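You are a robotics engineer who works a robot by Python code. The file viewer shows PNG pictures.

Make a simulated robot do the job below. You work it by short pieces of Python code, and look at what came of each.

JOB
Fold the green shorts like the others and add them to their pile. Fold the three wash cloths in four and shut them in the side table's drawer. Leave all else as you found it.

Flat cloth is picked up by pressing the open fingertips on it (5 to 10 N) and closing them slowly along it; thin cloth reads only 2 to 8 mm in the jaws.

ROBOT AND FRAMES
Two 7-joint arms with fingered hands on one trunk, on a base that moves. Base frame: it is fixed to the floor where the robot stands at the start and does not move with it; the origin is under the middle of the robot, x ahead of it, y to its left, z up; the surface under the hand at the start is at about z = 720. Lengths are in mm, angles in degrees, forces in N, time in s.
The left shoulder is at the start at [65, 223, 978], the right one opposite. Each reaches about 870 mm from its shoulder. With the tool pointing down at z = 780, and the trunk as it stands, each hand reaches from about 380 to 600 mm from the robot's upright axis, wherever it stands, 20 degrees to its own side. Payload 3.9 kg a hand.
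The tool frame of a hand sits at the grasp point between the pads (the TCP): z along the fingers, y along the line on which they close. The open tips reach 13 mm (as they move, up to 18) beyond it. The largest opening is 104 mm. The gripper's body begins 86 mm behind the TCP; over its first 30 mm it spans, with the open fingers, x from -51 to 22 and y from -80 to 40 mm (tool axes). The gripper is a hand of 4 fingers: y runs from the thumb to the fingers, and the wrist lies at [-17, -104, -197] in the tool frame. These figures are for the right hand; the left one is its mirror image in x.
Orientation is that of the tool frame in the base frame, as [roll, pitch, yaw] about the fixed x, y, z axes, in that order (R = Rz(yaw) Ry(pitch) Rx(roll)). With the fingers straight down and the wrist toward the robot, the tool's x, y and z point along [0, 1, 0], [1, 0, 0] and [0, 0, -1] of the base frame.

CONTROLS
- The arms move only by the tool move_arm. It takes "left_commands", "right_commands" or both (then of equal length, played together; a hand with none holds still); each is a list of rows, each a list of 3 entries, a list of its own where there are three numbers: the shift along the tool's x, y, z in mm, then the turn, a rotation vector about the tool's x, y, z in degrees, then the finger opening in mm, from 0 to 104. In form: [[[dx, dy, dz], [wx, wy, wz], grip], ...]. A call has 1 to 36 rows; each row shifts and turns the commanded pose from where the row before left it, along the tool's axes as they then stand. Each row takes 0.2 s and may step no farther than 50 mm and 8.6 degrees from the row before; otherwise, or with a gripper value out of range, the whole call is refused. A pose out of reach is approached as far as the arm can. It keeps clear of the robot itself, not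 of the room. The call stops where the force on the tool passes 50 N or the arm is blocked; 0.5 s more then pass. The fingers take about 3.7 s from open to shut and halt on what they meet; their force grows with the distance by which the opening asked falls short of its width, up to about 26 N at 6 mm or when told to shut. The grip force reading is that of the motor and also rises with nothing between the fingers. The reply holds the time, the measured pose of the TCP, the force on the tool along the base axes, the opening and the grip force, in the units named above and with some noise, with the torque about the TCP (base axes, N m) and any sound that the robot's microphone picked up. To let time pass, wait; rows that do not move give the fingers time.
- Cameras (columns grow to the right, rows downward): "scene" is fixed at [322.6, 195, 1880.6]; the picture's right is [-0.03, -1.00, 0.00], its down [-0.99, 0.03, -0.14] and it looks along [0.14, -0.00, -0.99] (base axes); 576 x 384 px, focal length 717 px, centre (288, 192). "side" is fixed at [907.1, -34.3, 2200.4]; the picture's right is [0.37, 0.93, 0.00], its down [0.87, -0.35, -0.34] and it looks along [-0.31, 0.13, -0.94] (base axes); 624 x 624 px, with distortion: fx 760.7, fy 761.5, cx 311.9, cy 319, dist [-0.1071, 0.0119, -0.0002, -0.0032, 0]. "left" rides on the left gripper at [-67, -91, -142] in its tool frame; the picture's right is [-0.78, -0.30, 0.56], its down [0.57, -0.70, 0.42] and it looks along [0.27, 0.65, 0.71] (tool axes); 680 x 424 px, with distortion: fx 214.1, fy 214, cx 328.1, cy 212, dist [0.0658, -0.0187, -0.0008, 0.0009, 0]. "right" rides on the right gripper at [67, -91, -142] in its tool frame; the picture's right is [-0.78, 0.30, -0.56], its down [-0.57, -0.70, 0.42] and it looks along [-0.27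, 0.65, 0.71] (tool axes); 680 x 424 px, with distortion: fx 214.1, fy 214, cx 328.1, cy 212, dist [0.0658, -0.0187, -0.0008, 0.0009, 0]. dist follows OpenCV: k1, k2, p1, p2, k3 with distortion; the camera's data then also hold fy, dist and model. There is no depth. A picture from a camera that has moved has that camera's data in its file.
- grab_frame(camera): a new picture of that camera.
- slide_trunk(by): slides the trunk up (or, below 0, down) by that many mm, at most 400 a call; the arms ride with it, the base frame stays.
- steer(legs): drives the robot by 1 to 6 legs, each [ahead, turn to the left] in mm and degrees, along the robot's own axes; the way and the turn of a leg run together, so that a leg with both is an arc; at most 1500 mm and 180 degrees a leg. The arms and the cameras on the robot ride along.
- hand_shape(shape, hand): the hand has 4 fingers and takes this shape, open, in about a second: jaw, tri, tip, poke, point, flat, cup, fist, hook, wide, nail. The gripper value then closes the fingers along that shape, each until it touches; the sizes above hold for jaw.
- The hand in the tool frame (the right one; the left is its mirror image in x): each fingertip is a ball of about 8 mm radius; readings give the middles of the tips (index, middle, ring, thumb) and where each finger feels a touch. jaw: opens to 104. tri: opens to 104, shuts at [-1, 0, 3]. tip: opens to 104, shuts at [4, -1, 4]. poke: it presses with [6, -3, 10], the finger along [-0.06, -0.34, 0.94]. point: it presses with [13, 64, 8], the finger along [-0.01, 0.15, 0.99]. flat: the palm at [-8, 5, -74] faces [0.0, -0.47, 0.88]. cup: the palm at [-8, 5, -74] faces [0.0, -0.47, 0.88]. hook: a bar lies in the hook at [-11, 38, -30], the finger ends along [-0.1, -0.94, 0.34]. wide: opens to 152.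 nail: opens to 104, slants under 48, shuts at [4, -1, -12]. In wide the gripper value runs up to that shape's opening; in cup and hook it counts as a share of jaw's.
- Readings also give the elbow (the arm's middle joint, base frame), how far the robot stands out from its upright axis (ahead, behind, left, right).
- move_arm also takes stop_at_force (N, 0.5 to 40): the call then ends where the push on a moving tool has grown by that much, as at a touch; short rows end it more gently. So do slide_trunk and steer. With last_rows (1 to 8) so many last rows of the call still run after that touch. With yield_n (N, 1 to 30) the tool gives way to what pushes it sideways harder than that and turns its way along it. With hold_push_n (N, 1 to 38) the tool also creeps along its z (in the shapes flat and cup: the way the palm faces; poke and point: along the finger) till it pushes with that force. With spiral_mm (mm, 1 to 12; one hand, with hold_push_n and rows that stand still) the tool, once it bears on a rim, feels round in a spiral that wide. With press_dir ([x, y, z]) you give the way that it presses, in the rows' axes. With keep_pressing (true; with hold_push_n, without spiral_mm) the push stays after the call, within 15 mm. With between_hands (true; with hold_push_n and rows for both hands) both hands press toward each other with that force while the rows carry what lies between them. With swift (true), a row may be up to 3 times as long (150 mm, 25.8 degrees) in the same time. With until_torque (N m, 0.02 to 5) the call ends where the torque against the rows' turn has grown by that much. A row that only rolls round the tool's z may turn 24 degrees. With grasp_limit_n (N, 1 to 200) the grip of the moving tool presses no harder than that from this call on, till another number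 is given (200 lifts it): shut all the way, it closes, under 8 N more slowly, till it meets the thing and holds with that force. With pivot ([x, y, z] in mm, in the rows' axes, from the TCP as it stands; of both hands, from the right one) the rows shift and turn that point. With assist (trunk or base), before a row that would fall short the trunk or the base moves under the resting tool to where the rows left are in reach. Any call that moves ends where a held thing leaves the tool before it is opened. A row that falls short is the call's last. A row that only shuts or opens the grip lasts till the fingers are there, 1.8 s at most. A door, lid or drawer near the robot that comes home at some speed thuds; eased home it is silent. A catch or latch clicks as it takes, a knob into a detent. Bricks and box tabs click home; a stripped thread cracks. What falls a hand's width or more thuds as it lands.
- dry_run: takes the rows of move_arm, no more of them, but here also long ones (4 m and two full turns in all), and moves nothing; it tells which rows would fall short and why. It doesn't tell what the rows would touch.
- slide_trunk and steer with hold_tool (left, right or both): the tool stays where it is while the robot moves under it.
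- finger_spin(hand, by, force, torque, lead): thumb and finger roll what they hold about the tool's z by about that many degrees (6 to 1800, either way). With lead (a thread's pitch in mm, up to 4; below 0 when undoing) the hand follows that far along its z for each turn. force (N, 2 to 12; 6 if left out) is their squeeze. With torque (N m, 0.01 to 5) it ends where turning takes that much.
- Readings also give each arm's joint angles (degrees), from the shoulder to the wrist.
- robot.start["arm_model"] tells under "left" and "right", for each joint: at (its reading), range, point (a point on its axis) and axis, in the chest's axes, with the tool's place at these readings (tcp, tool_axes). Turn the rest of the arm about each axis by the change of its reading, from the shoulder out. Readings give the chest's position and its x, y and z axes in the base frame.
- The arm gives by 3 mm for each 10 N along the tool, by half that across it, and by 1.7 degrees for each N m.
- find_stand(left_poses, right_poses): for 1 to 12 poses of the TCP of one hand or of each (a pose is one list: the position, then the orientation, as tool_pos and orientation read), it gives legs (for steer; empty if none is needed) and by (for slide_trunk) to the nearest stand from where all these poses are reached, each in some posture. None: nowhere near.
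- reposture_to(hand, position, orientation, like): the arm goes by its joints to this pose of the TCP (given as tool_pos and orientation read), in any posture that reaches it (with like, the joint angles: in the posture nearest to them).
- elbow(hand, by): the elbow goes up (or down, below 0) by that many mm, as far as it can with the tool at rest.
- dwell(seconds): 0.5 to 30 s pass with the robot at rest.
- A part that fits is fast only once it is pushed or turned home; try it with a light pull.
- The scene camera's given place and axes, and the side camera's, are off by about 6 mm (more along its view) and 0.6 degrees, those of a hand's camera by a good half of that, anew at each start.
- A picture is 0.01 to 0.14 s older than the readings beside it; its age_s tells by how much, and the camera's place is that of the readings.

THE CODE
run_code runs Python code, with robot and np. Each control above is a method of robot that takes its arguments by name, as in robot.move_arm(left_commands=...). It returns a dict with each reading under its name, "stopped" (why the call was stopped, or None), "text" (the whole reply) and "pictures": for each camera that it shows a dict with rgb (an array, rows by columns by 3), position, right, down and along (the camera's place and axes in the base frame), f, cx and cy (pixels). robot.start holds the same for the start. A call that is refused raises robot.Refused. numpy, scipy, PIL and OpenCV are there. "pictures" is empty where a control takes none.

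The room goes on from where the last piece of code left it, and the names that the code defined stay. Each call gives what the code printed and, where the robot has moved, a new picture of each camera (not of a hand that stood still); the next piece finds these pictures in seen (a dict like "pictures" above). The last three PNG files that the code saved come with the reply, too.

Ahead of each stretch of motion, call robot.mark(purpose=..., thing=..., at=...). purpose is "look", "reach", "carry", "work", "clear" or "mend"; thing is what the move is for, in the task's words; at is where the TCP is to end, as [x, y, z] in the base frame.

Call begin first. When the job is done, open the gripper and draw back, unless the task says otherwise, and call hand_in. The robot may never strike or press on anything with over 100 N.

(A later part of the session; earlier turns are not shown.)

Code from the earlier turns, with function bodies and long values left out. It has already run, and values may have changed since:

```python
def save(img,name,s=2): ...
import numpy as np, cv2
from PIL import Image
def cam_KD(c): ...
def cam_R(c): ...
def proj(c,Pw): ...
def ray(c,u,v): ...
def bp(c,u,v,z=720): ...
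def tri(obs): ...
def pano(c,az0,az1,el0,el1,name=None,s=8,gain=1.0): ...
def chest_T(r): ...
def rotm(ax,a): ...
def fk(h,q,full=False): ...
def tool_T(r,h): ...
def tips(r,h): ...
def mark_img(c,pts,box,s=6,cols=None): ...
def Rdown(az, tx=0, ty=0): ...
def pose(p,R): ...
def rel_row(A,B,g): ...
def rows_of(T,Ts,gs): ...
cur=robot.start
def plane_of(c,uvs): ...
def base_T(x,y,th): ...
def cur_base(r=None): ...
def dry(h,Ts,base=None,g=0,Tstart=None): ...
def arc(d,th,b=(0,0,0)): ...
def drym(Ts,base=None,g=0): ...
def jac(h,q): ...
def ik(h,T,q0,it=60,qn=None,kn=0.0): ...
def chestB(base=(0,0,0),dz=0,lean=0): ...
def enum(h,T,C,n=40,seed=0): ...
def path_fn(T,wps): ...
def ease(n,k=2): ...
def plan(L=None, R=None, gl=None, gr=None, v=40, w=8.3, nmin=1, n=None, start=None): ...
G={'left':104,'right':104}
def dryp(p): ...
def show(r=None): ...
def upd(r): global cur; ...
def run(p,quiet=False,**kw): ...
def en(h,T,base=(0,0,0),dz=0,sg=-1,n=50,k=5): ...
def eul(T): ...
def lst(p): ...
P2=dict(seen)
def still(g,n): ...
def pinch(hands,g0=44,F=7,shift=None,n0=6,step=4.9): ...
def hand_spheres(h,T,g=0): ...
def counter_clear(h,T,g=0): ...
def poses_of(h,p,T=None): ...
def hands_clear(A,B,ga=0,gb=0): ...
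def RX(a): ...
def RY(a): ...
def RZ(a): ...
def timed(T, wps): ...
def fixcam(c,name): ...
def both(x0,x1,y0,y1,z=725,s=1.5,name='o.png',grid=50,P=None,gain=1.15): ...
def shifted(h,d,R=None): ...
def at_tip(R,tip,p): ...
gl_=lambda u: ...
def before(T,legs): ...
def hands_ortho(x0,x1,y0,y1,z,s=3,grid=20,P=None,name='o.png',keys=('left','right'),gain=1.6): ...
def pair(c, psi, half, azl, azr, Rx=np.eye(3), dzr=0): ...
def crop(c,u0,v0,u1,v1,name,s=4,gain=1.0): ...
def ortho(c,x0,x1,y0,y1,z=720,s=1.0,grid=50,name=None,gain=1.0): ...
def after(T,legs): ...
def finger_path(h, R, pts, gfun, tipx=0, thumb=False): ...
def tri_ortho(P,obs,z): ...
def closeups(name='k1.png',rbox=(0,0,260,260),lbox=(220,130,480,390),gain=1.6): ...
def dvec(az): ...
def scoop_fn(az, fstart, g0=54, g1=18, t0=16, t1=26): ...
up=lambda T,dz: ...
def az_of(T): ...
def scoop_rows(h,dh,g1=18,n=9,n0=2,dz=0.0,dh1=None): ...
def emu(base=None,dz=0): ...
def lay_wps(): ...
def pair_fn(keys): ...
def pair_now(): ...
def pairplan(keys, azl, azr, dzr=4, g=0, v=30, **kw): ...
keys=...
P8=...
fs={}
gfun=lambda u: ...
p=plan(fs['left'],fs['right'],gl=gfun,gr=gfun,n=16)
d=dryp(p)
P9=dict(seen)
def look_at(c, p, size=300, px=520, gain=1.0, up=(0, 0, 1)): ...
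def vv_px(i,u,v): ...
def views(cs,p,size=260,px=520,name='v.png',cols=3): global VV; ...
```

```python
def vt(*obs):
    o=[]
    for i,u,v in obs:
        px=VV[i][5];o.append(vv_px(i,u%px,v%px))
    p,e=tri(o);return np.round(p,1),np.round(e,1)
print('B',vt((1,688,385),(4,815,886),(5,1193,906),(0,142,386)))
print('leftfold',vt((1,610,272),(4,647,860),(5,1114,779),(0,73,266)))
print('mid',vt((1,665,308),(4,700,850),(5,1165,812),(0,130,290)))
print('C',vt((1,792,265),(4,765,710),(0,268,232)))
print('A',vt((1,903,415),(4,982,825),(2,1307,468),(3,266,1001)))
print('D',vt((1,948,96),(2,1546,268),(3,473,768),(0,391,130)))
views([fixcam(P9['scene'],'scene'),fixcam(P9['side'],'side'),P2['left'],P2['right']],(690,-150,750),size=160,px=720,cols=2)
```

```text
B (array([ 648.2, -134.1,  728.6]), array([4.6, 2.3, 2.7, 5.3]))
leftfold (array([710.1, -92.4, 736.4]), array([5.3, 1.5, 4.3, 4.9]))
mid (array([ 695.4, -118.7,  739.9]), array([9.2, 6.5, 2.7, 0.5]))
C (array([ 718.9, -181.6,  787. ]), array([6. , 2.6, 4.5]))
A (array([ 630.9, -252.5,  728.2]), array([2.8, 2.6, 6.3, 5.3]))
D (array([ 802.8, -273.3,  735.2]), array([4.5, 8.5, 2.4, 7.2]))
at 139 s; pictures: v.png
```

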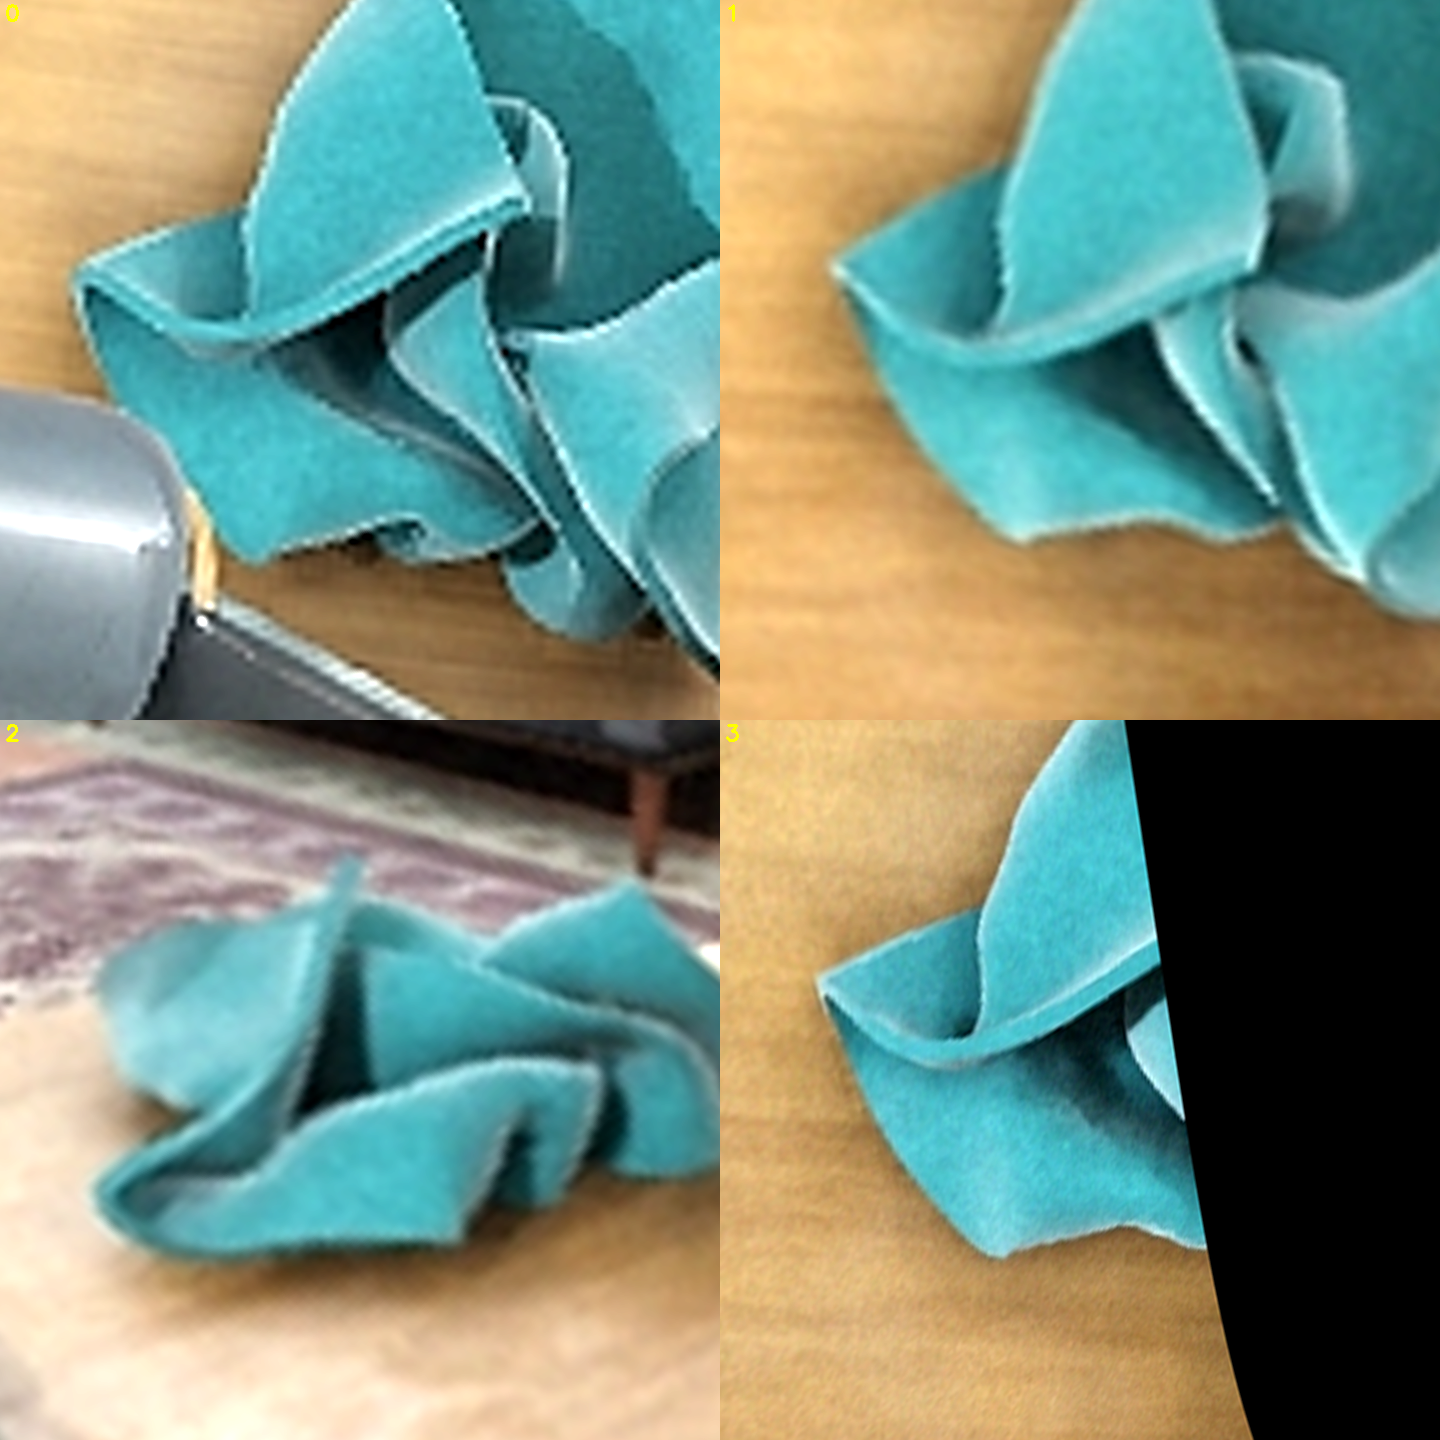

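```python
RB=Rdown(-33,-15)
hB=at_tip(RB,(0,-27,2.2),(634,-126,775))
fl=timed(tool_T(cur,'left'),[(0.5,pose((600,-160,850),Rdown(-20,-2))),(1,hB)])
fr_=timed(tool_T(cur,'right'),[(1,pose((470,-400,900),Rdown(5,0)))])
p=plan(fl,fr_,gl=36,gr=60,v=25);d=dryp(p);print(d,hB[:3,3])
if 'every' in d[1]:
    robot.mark(purpose='reach',thing='teal wash cloth, corner',at=lst(hB[:3,3]))
    run(p)
    P10={k:robot.grab_frame(camera=k)['pictures'][k] for k in('left','right')}
    views([P10['left'],P10['right']],(675,-160,745),size=220,px=720,cols=2)
```

```text
(10, 'every row is in reach') [ 655.4 -139.9  784.1]
t 141.6 stopped None base [36.4, -2.9, -27.8] chest z 1184.0
l [655.7, -140.2, 783.8] az -33 z [0.21, -0.14, -0.97] F [0.2, -0.1, 0.0] open 35.0 gf 0.0 q [64, 58, -105, 101, -3, -45, 113] el [492, 228, 1139]
r [470.4, -400.2, 900.3] az 5 z [-0.0, -0.0, -1.0] F [0.6, -0.3, -0.6] open 61.0 gf 0.1 q [48, 74, -64, 119, 57, -43, 33] el [20, -523, 1151]
   left joints allow a turn about the tool's z of : [350.0, -160.0]
   right joints allow a turn about the tool's z of : [140.0, -190.0]
at 142 s; pictures: scene, right, left, side, v.png
```

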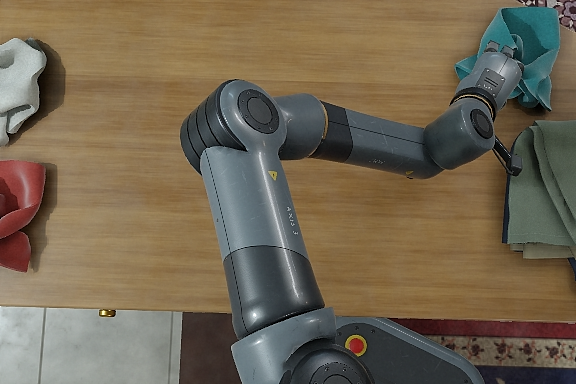

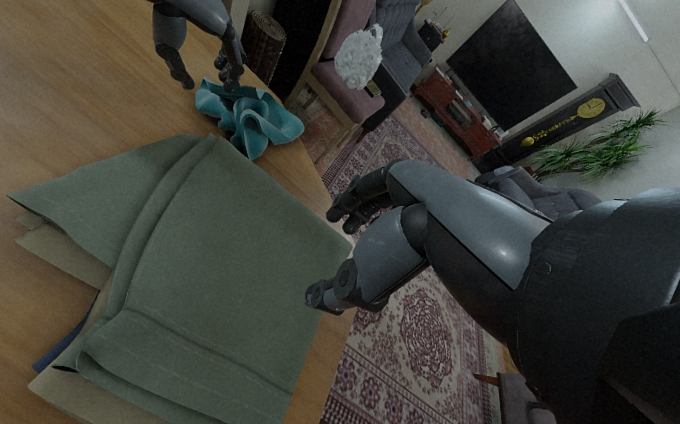

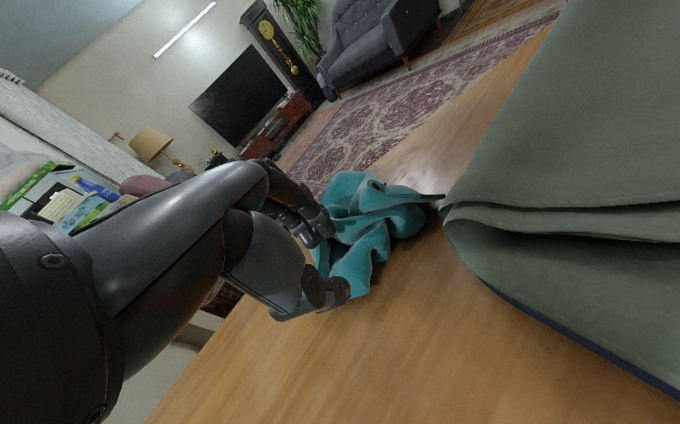

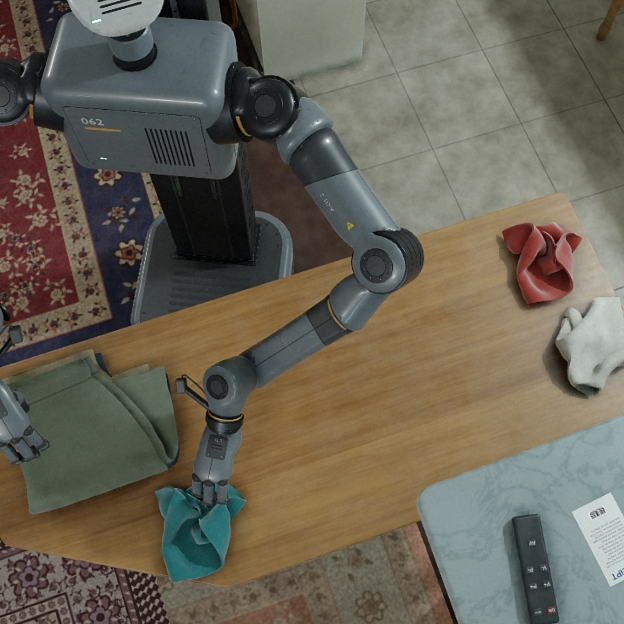

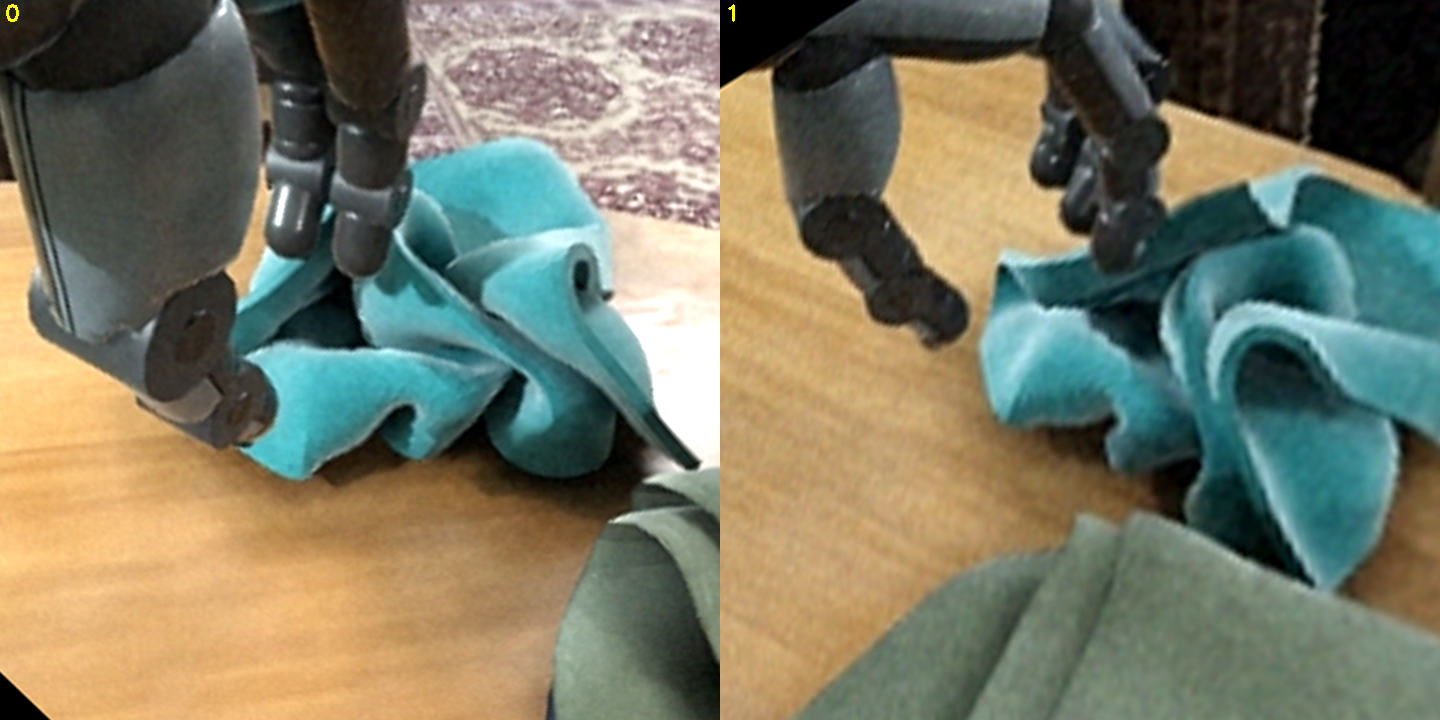

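```python
c,u,v=vv_px(0,300,477);print(bp(c,u,v,721),bp(c,u,v,725),vt((0,300,477),(1,1003,423)))
ZT={'left':727.0,'right':731.5}   # tip centre height on the bare table
def side_tip(side,g): return np.array([0,g/2+8,3.7]) if side=='f' else np.array([0,-(g/2+9),2.2])
def scoop_pose(az,side,p,g,dh):
    D=g+17;t=np.degrees(np.arcsin(np.clip(dh/D,-1,1)))
    t=(t if side=='f' else -t)-np.degrees(1.5/D)
    return at_tip(Rdown(az,t),side_tip(side,g),p)
def scoop_close(h,side,dh,dh1=None,g1=4,step=4.5,dz=0.0,frac=1.0):
    # the outer tip slides along the surface toward the inner one, which stays in place
    T=tool_T(cur,h);g0=G[h];az=az_of(T);d=dvec(az)*(-1 if side=='f' else 1)
    p0=T[:3,3]+T[:3,:3]@side_tip(side,g0);dh1=dh if dh1 is None else dh1
    n=int(np.ceil((g0-g1)/step));Ts=[];gs=[];H0=np.sqrt((g0+17)**2-dh**2)
    for i in range(n):
        u=(i+1)/n;g=g0+(g1-g0)*u;e=dh+(dh1-dh)*u
        Ts.append(scoop_pose(az,side,p0+d*frac*(H0-np.sqrt((g+17)**2-e**2))+[0,0,dz*u],g,e));gs.append(g if g>=12 else 0)
    return rows_of(T,Ts,gs)+still(0,3)
Bp=bp(c,u,v,722);azB=-30
TB=scoop_pose(azB,'t',np.r_[Bp[:2]-dvec(azB)[:2]*13,ZT['left']+2],30,5)
p=plan([up(TB,18),TB],None,gl=30,v=14);d=dryp(p);print(d,TB[:3,3])
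if 'every' in d[1]:
    robot.mark(purpose='reach',thing='teal wash cloth, corner',at=lst(TB[:3,3]))
    run(p,quiet=True)
    r=run({'left_commands':still(30,5)},hold_push_n=4)
    P10={k:robot.grab_frame(camera=k)['pictures'][k] for k in('left','right')}
    views([P10['left'],P10['right']],(665,-145,740),size=160,px=720,cols=2)
```

```text
[ 652.8 -137.3  721. ] [ 649.7 -137.1  725. ] (array([ 660.8, -138.1,  715.9]), array([3.2, 3.2]))
(6, 'every row is in reach') [ 661.1 -142.5  734.5]
t 144.5 stopped None base [36.4, -2.9, -27.8] chest z 1185.2
l [661.3, -142.6, 736.7] az -30 z [0.12, -0.07, -0.99] F [0.2, -0.2, 3.3] open 31.0 gf 0.0 q [64, 52, -107, 92, 7, -42, 111] el [494, 198, 1122]
r [469.5, -399.9, 900.1] az 5 z [-0.0, -0.0, -1.0] F [0.4, -0.6, -0.6] open 61.0 gf 0.0 q [48, 74, -64, 119, 57, -43, 33] el [20, -523, 1151]
   left_mean force : [-0.08, -0.03, 3.85]
   left_touch : [None, None, None, [-4.0, -26.3, 13.2]]
   right_mean force : [0.48, -0.49, -0.61]
   left joints allow a turn about the tool's z of : [120.0, -140.0]
at 145 s; pictures: scene, left, side, v.png
```

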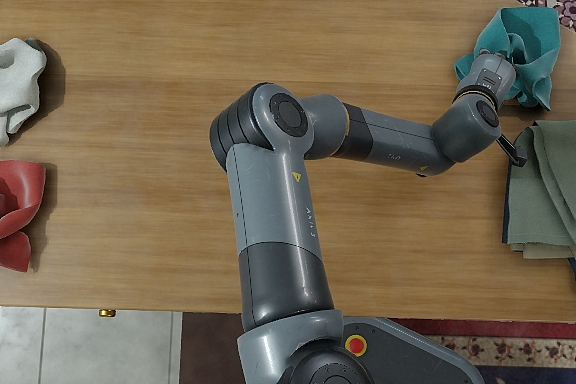

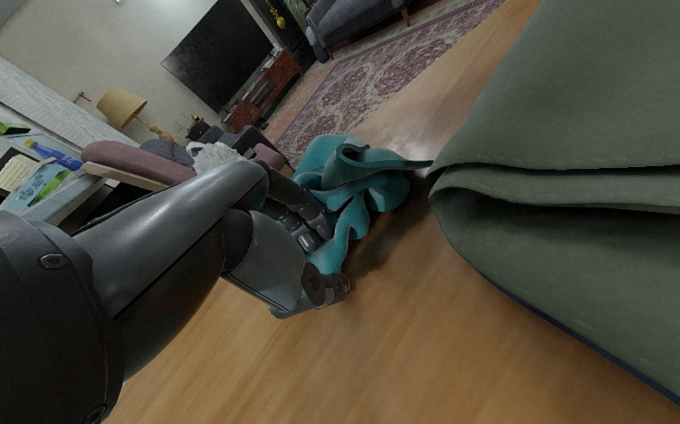

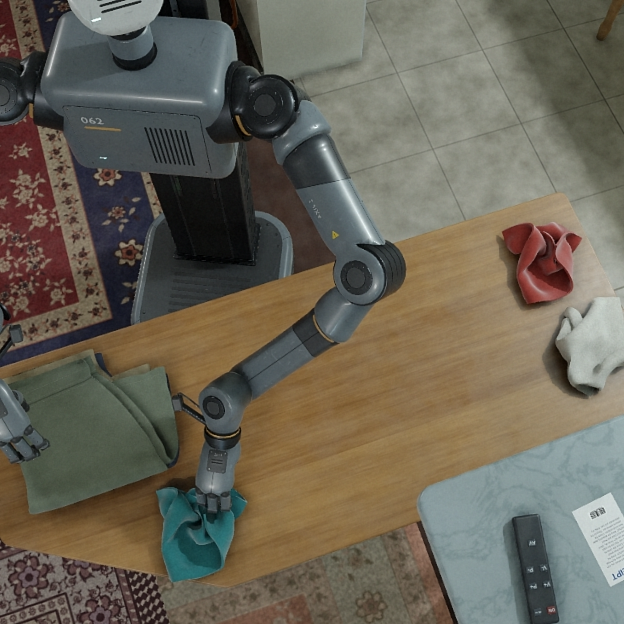

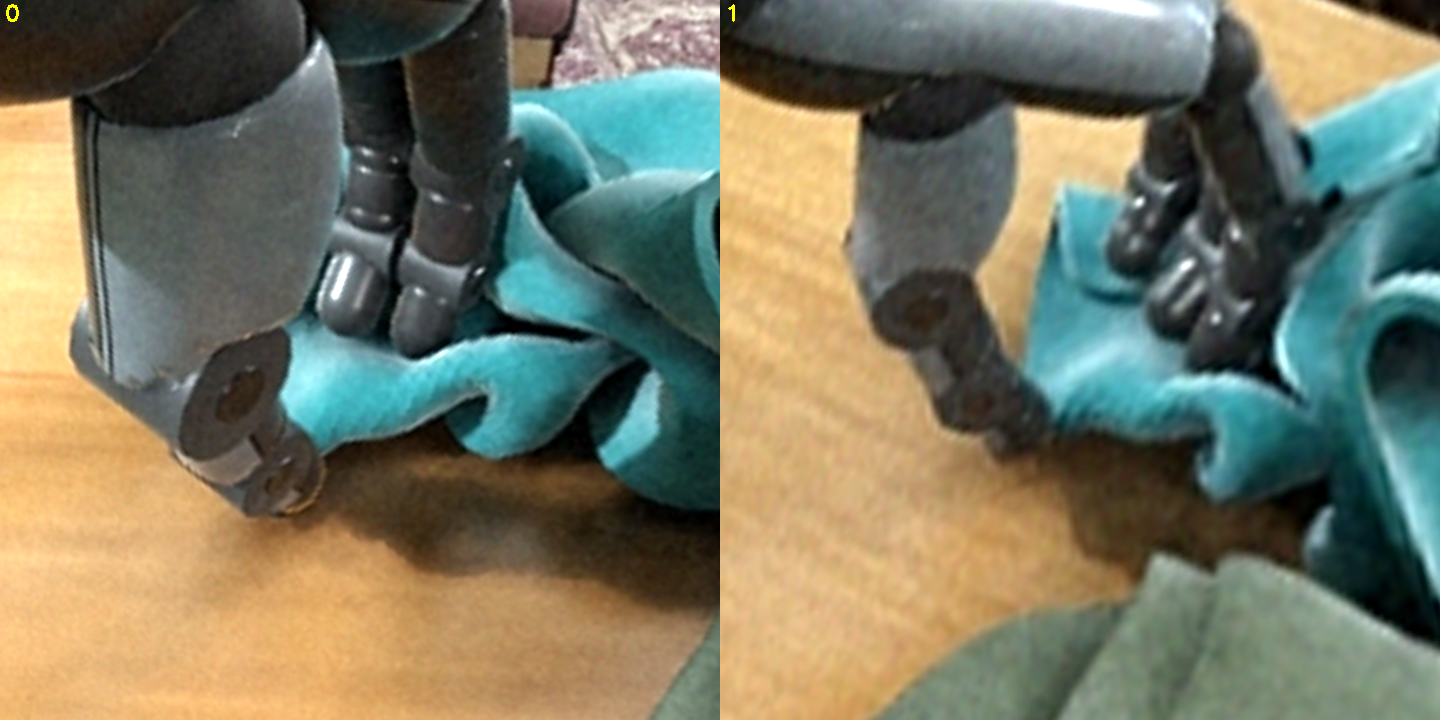

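```python
robot.mark(purpose='work',thing='teal wash cloth, pinch the corner',at=[673,-149,735])
r=run({'left_commands':scoop_close('left','t',5,5)},hold_push_n=4,quiet=True)
print(cur['left_opening'],cur['left_wrist_force'],cur['left_fingertips'])
run(plan([shifted('left',[-18,14,45])],None,gl=0,v=18))
P10={k:robot.grab_frame(camera=k)['pictures'][k] for k in('left','right')}
views([P10['left'],P10['right']],(665,-145,760),size=200,px=640,cols=2)
```

```text
8.3 [0.2, 0.4, 3.6] [[-8.3, 14.1, 3.8], [10.6, 11.9, 4.2], [30.3, 7.4, 1.4], [-0.8, -3.5, -0.5]]
t 148.2 stopped None base [36.4, -2.9, -27.8] chest z 1184.7
l [654.5, -135.8, 777.8] az -30 z [0.27, -0.15, -0.95] F [0.7, -0.1, -0.2] open 7.7 gf 26.1 q [60, 58, -102, 100, -8, -49, 115] el [486, 233, 1122]
r [470.0, -400.3, 899.4] az 5 z [-0.0, -0.0, -1.0] F [0.2, -0.4, -0.2] open 61.0 gf 0.0 q [48, 74, -64, 119, 57, -43, 33] el [20, -523, 1151]
   left joints allow a turn about the tool's z of : [350.0, -160.0]
at 148 s; pictures: scene, left, side, v.png
```

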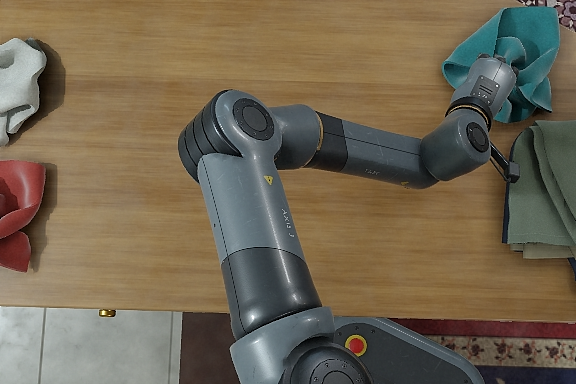

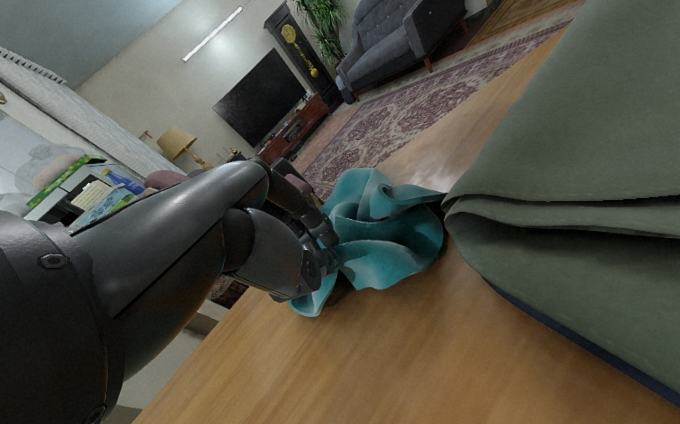

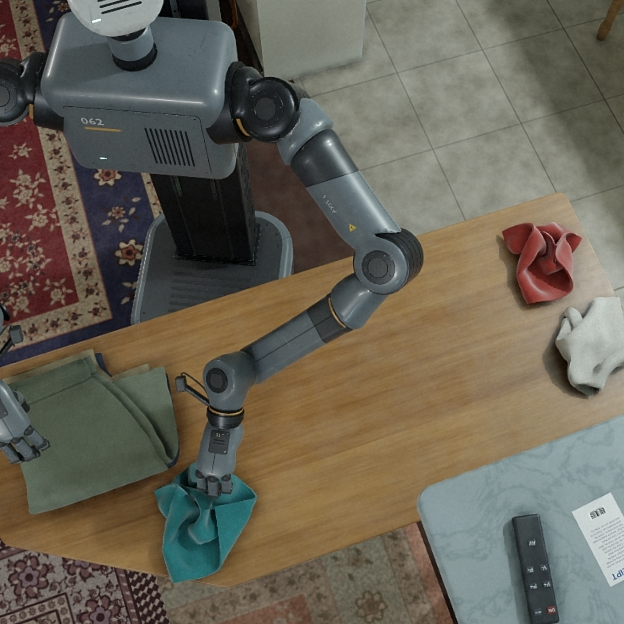

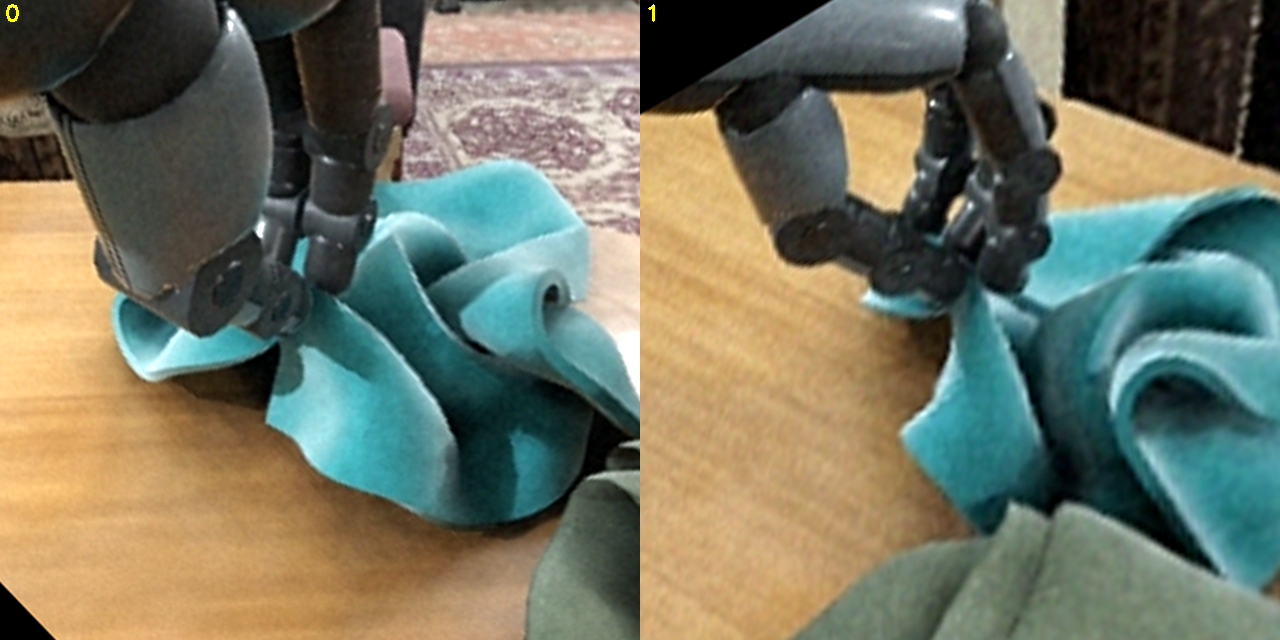

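```python
W=[pose((655,-90,900),Rdown(-30,-10)),pose((630,-40,1040),Rdown(-35,-5))]
p=plan(W,None,gl=0,v=32);d=dryp(p);print(d)
if 'every' in d[1]:
    robot.mark(purpose='carry',thing='teal wash cloth',at=[630,-40,1040])
    run(p)
    P10={k:robot.grab_frame(camera=k)['pictures'][k] for k in('left','right','scene','side')}
    views([P10['left'],P10['right'],fixcam(P10['scene'],'scene'),fixcam(P10['side'],'side')],(640,-50,890),size=420,px=620,cols=2)
```

```text
(11, 'every row is in reach')
t 151.8 stopped None base [36.4, -2.9, -27.8] chest z 1184.5
l [629.8, -39.7, 1040.8] az -35 z [0.07, -0.05, -1.0] F [0.2, -0.1, -0.3] open 7.2 gf 25.9 q [95, 97, -99, 137, 57, -50, 68] el [410, 349, 1289]
r [469.9, -400.0, 899.9] az 5 z [-0.0, -0.0, -1.0] F [0.5, -0.4, -0.3] open 61.0 gf 0.1 q [48, 74, -64, 119, 57, -43, 33] el [20, -523, 1151]
   left joints allow a turn about the tool's z of : [220.0, -120.0]
at 152 s; pictures: scene, left, side, v.png
```

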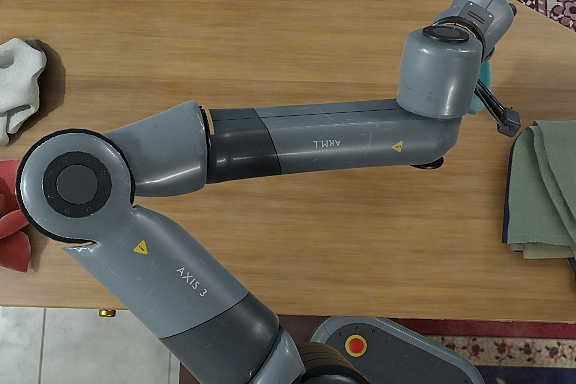

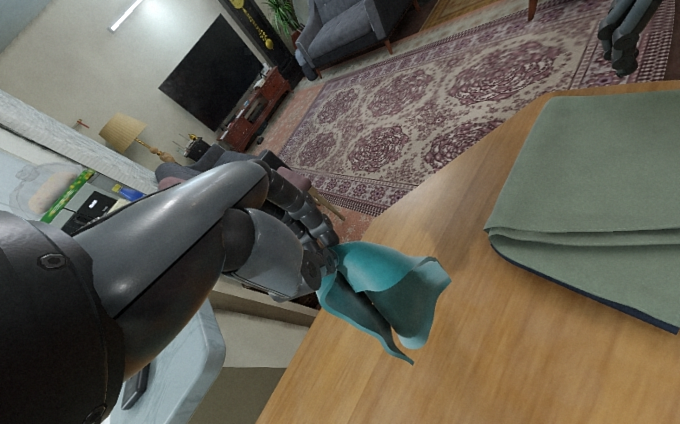

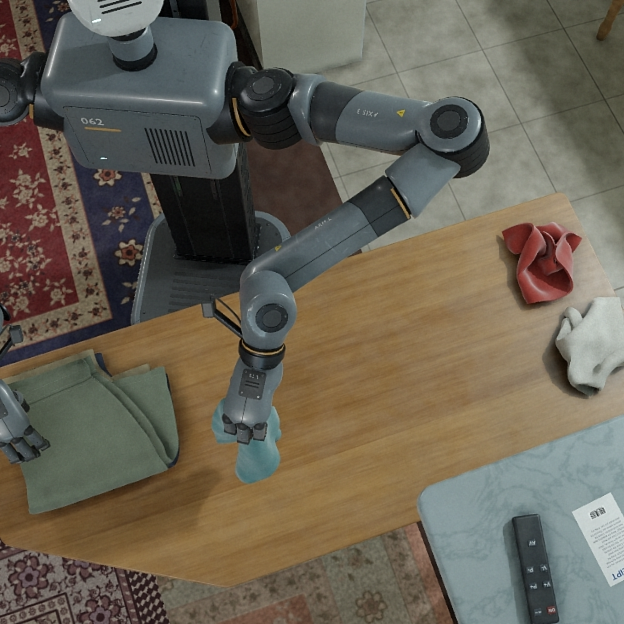

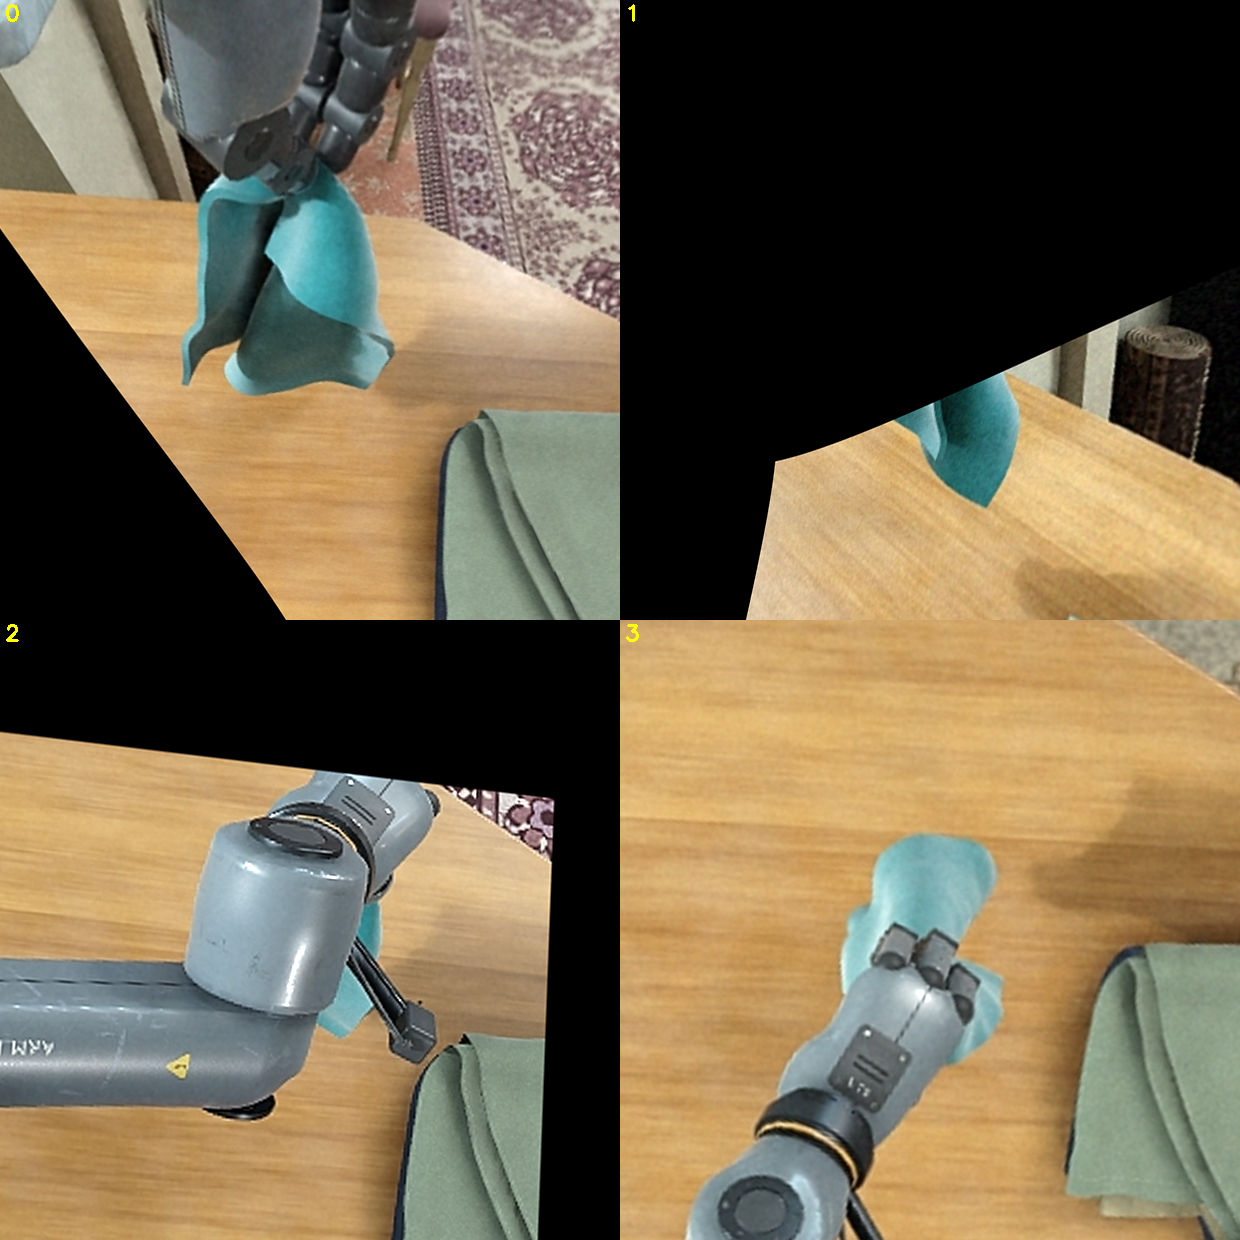

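```python
legs=[[0,40]];b=after(np.eye(4),legs)[1];M=emu(b)
W=[pose((450,260,1025),Rdown(-15,0)),pose((440,195,965),Rdown(-25,8)),pose((520,140,860),Rdown(-28,18)),pose((620,82,765),Rdown(-28,30))]
p=plan([M@T for T in W],None,gl=0,v=30);d=dryp(p);print(d, after(tool_T(cur,'right'),legs)[0][:3,3])
if 'every' in d[1]:
    robot.mark(purpose='work',thing='teal wash cloth, spread it on the table',at=[620,82,765])
    upd(robot.steer(legs=legs))
    run(plan(W,[pose((520,-170,900),Rdown(45,0))],gl=0,gr=60,v=30))
```

```text
(21, 'every row is in reach') [623.7 -28.4 899.9]
t 166.5 stopped None base [35.9, -0.6, 12.2] chest z 1184.6
l [619.6, 83.2, 766.4] az -28 z [-0.44, 0.23, -0.87] F [-0.6, -0.8, 0.9] open 1.3 gf 25.9 q [59, 0, -55, 48, 47, -77, 11] el [323, 222, 1042]
r [520.2, -170.4, 900.7] az 45 z [0.0, -0.0, -1.0] F [0.4, -0.1, -0.5] open 61.0 gf 0.1 q [32, 112, -64, 140, 58, -18, 30] el [233, -467, 1276]
   left joints allow a turn about the tool's z of : [20.0, -50.0]
   right joints allow a turn about the tool's z of : [0.0, 0.0]
at 167 s; pictures: scene, right, left, side
```

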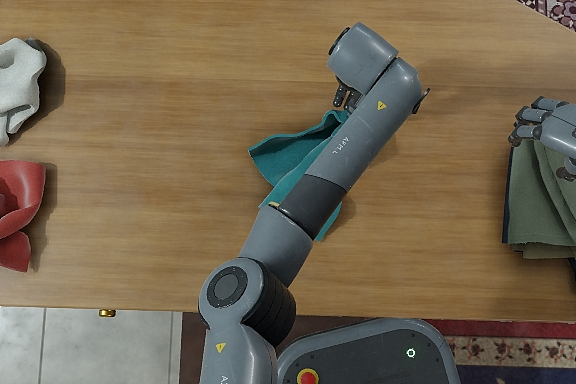

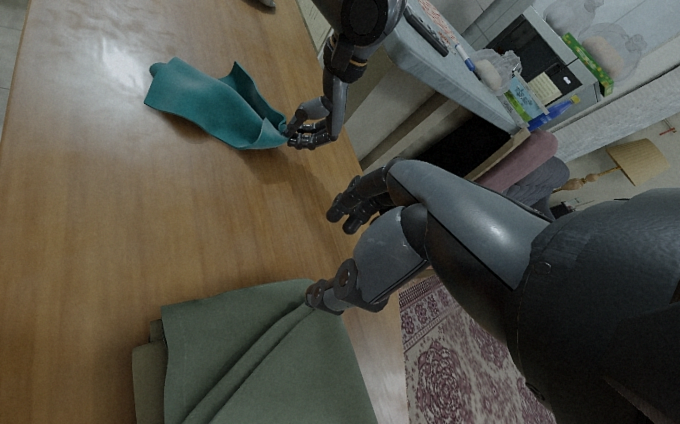

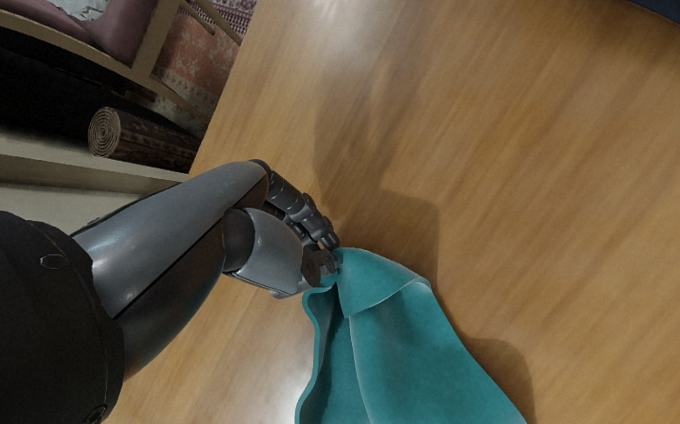

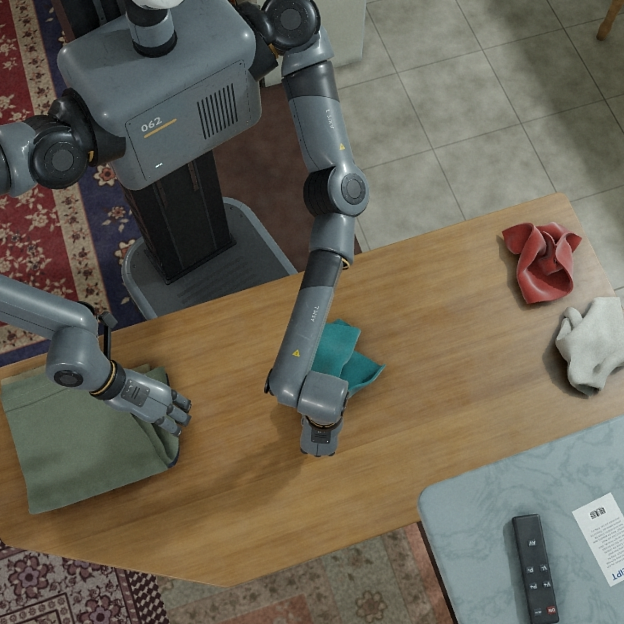

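```python
def four(p,size=330,px=600,P=None,cols=2,keys=('scene','side','left','right')):
    P=P or {k:robot.grab_frame(camera=k)['pictures'][k] for k in keys}
    views([fixcam(P[k],k) for k in keys],p,size=size,px=px,cols=cols);return P
P11=four((530,155,740))
```

```text
at 167 s; pictures: v.png
```

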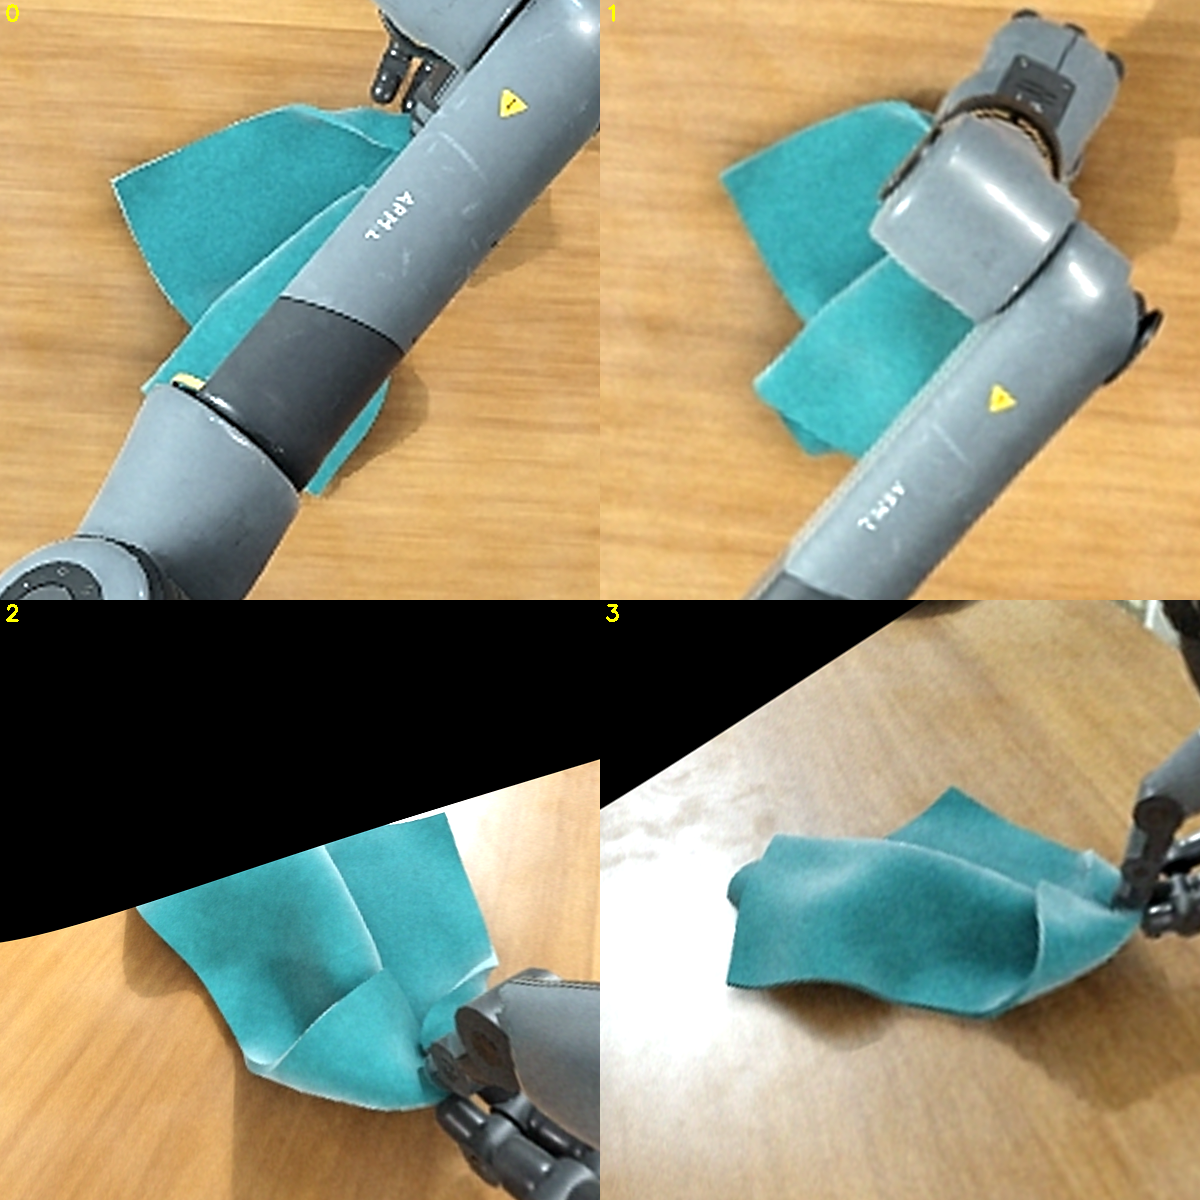

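```python
T=tool_T(cur,'left');f0=T[:3,3]+T[:3,:3]@np.array([0,9,3.7]);d=dvec(-28)
robot.mark(purpose='clear',thing='teal wash cloth',at=[560,340,860])
gfun=lambda u:min(36,4+36*u/0.6)
f=finger_path('left',lambda u:Rdown(-28,30-14*u),[(0,f0),(0.5,f0+d*16+[0,0,-10]),(1,f0+d*26+[0,0,25])],gfun)
run(plan(f,None,gl=gfun,n=7),quiet=True)
p=plan([pose((600,180,850),Rdown(-20,5)),pose((560,370,860),Rdown(-10,0))],None,gl=36,v=36);print(dryp(p))
run(p)
P11=four((530,155,735))
```

```text
(11, 'every row is in reach')
t 172.3 stopped None base [35.9, -0.6, 12.2] chest z 1184.2
l [560.3, 369.5, 859.5] az -10 z [0.0, -0.01, -1.0] F [0.2, -0.1, 0.3] open 36.5 gf 0.0 q [18, 48, -25, 110, 42, -66, 16] el [125, 451, 1000]
r [520.0, -170.8, 901.4] az 45 z [0.0, -0.0, -1.0] F [0.5, 0.2, -0.5] open 61.0 gf 0.1 q [32, 112, -64, 140, 59, -18, 30] el [232, -466, 1276]
   left joints allow a turn about the tool's z of : [190.0, -100.0]
at 172 s; pictures: scene, left, side, v.png
```

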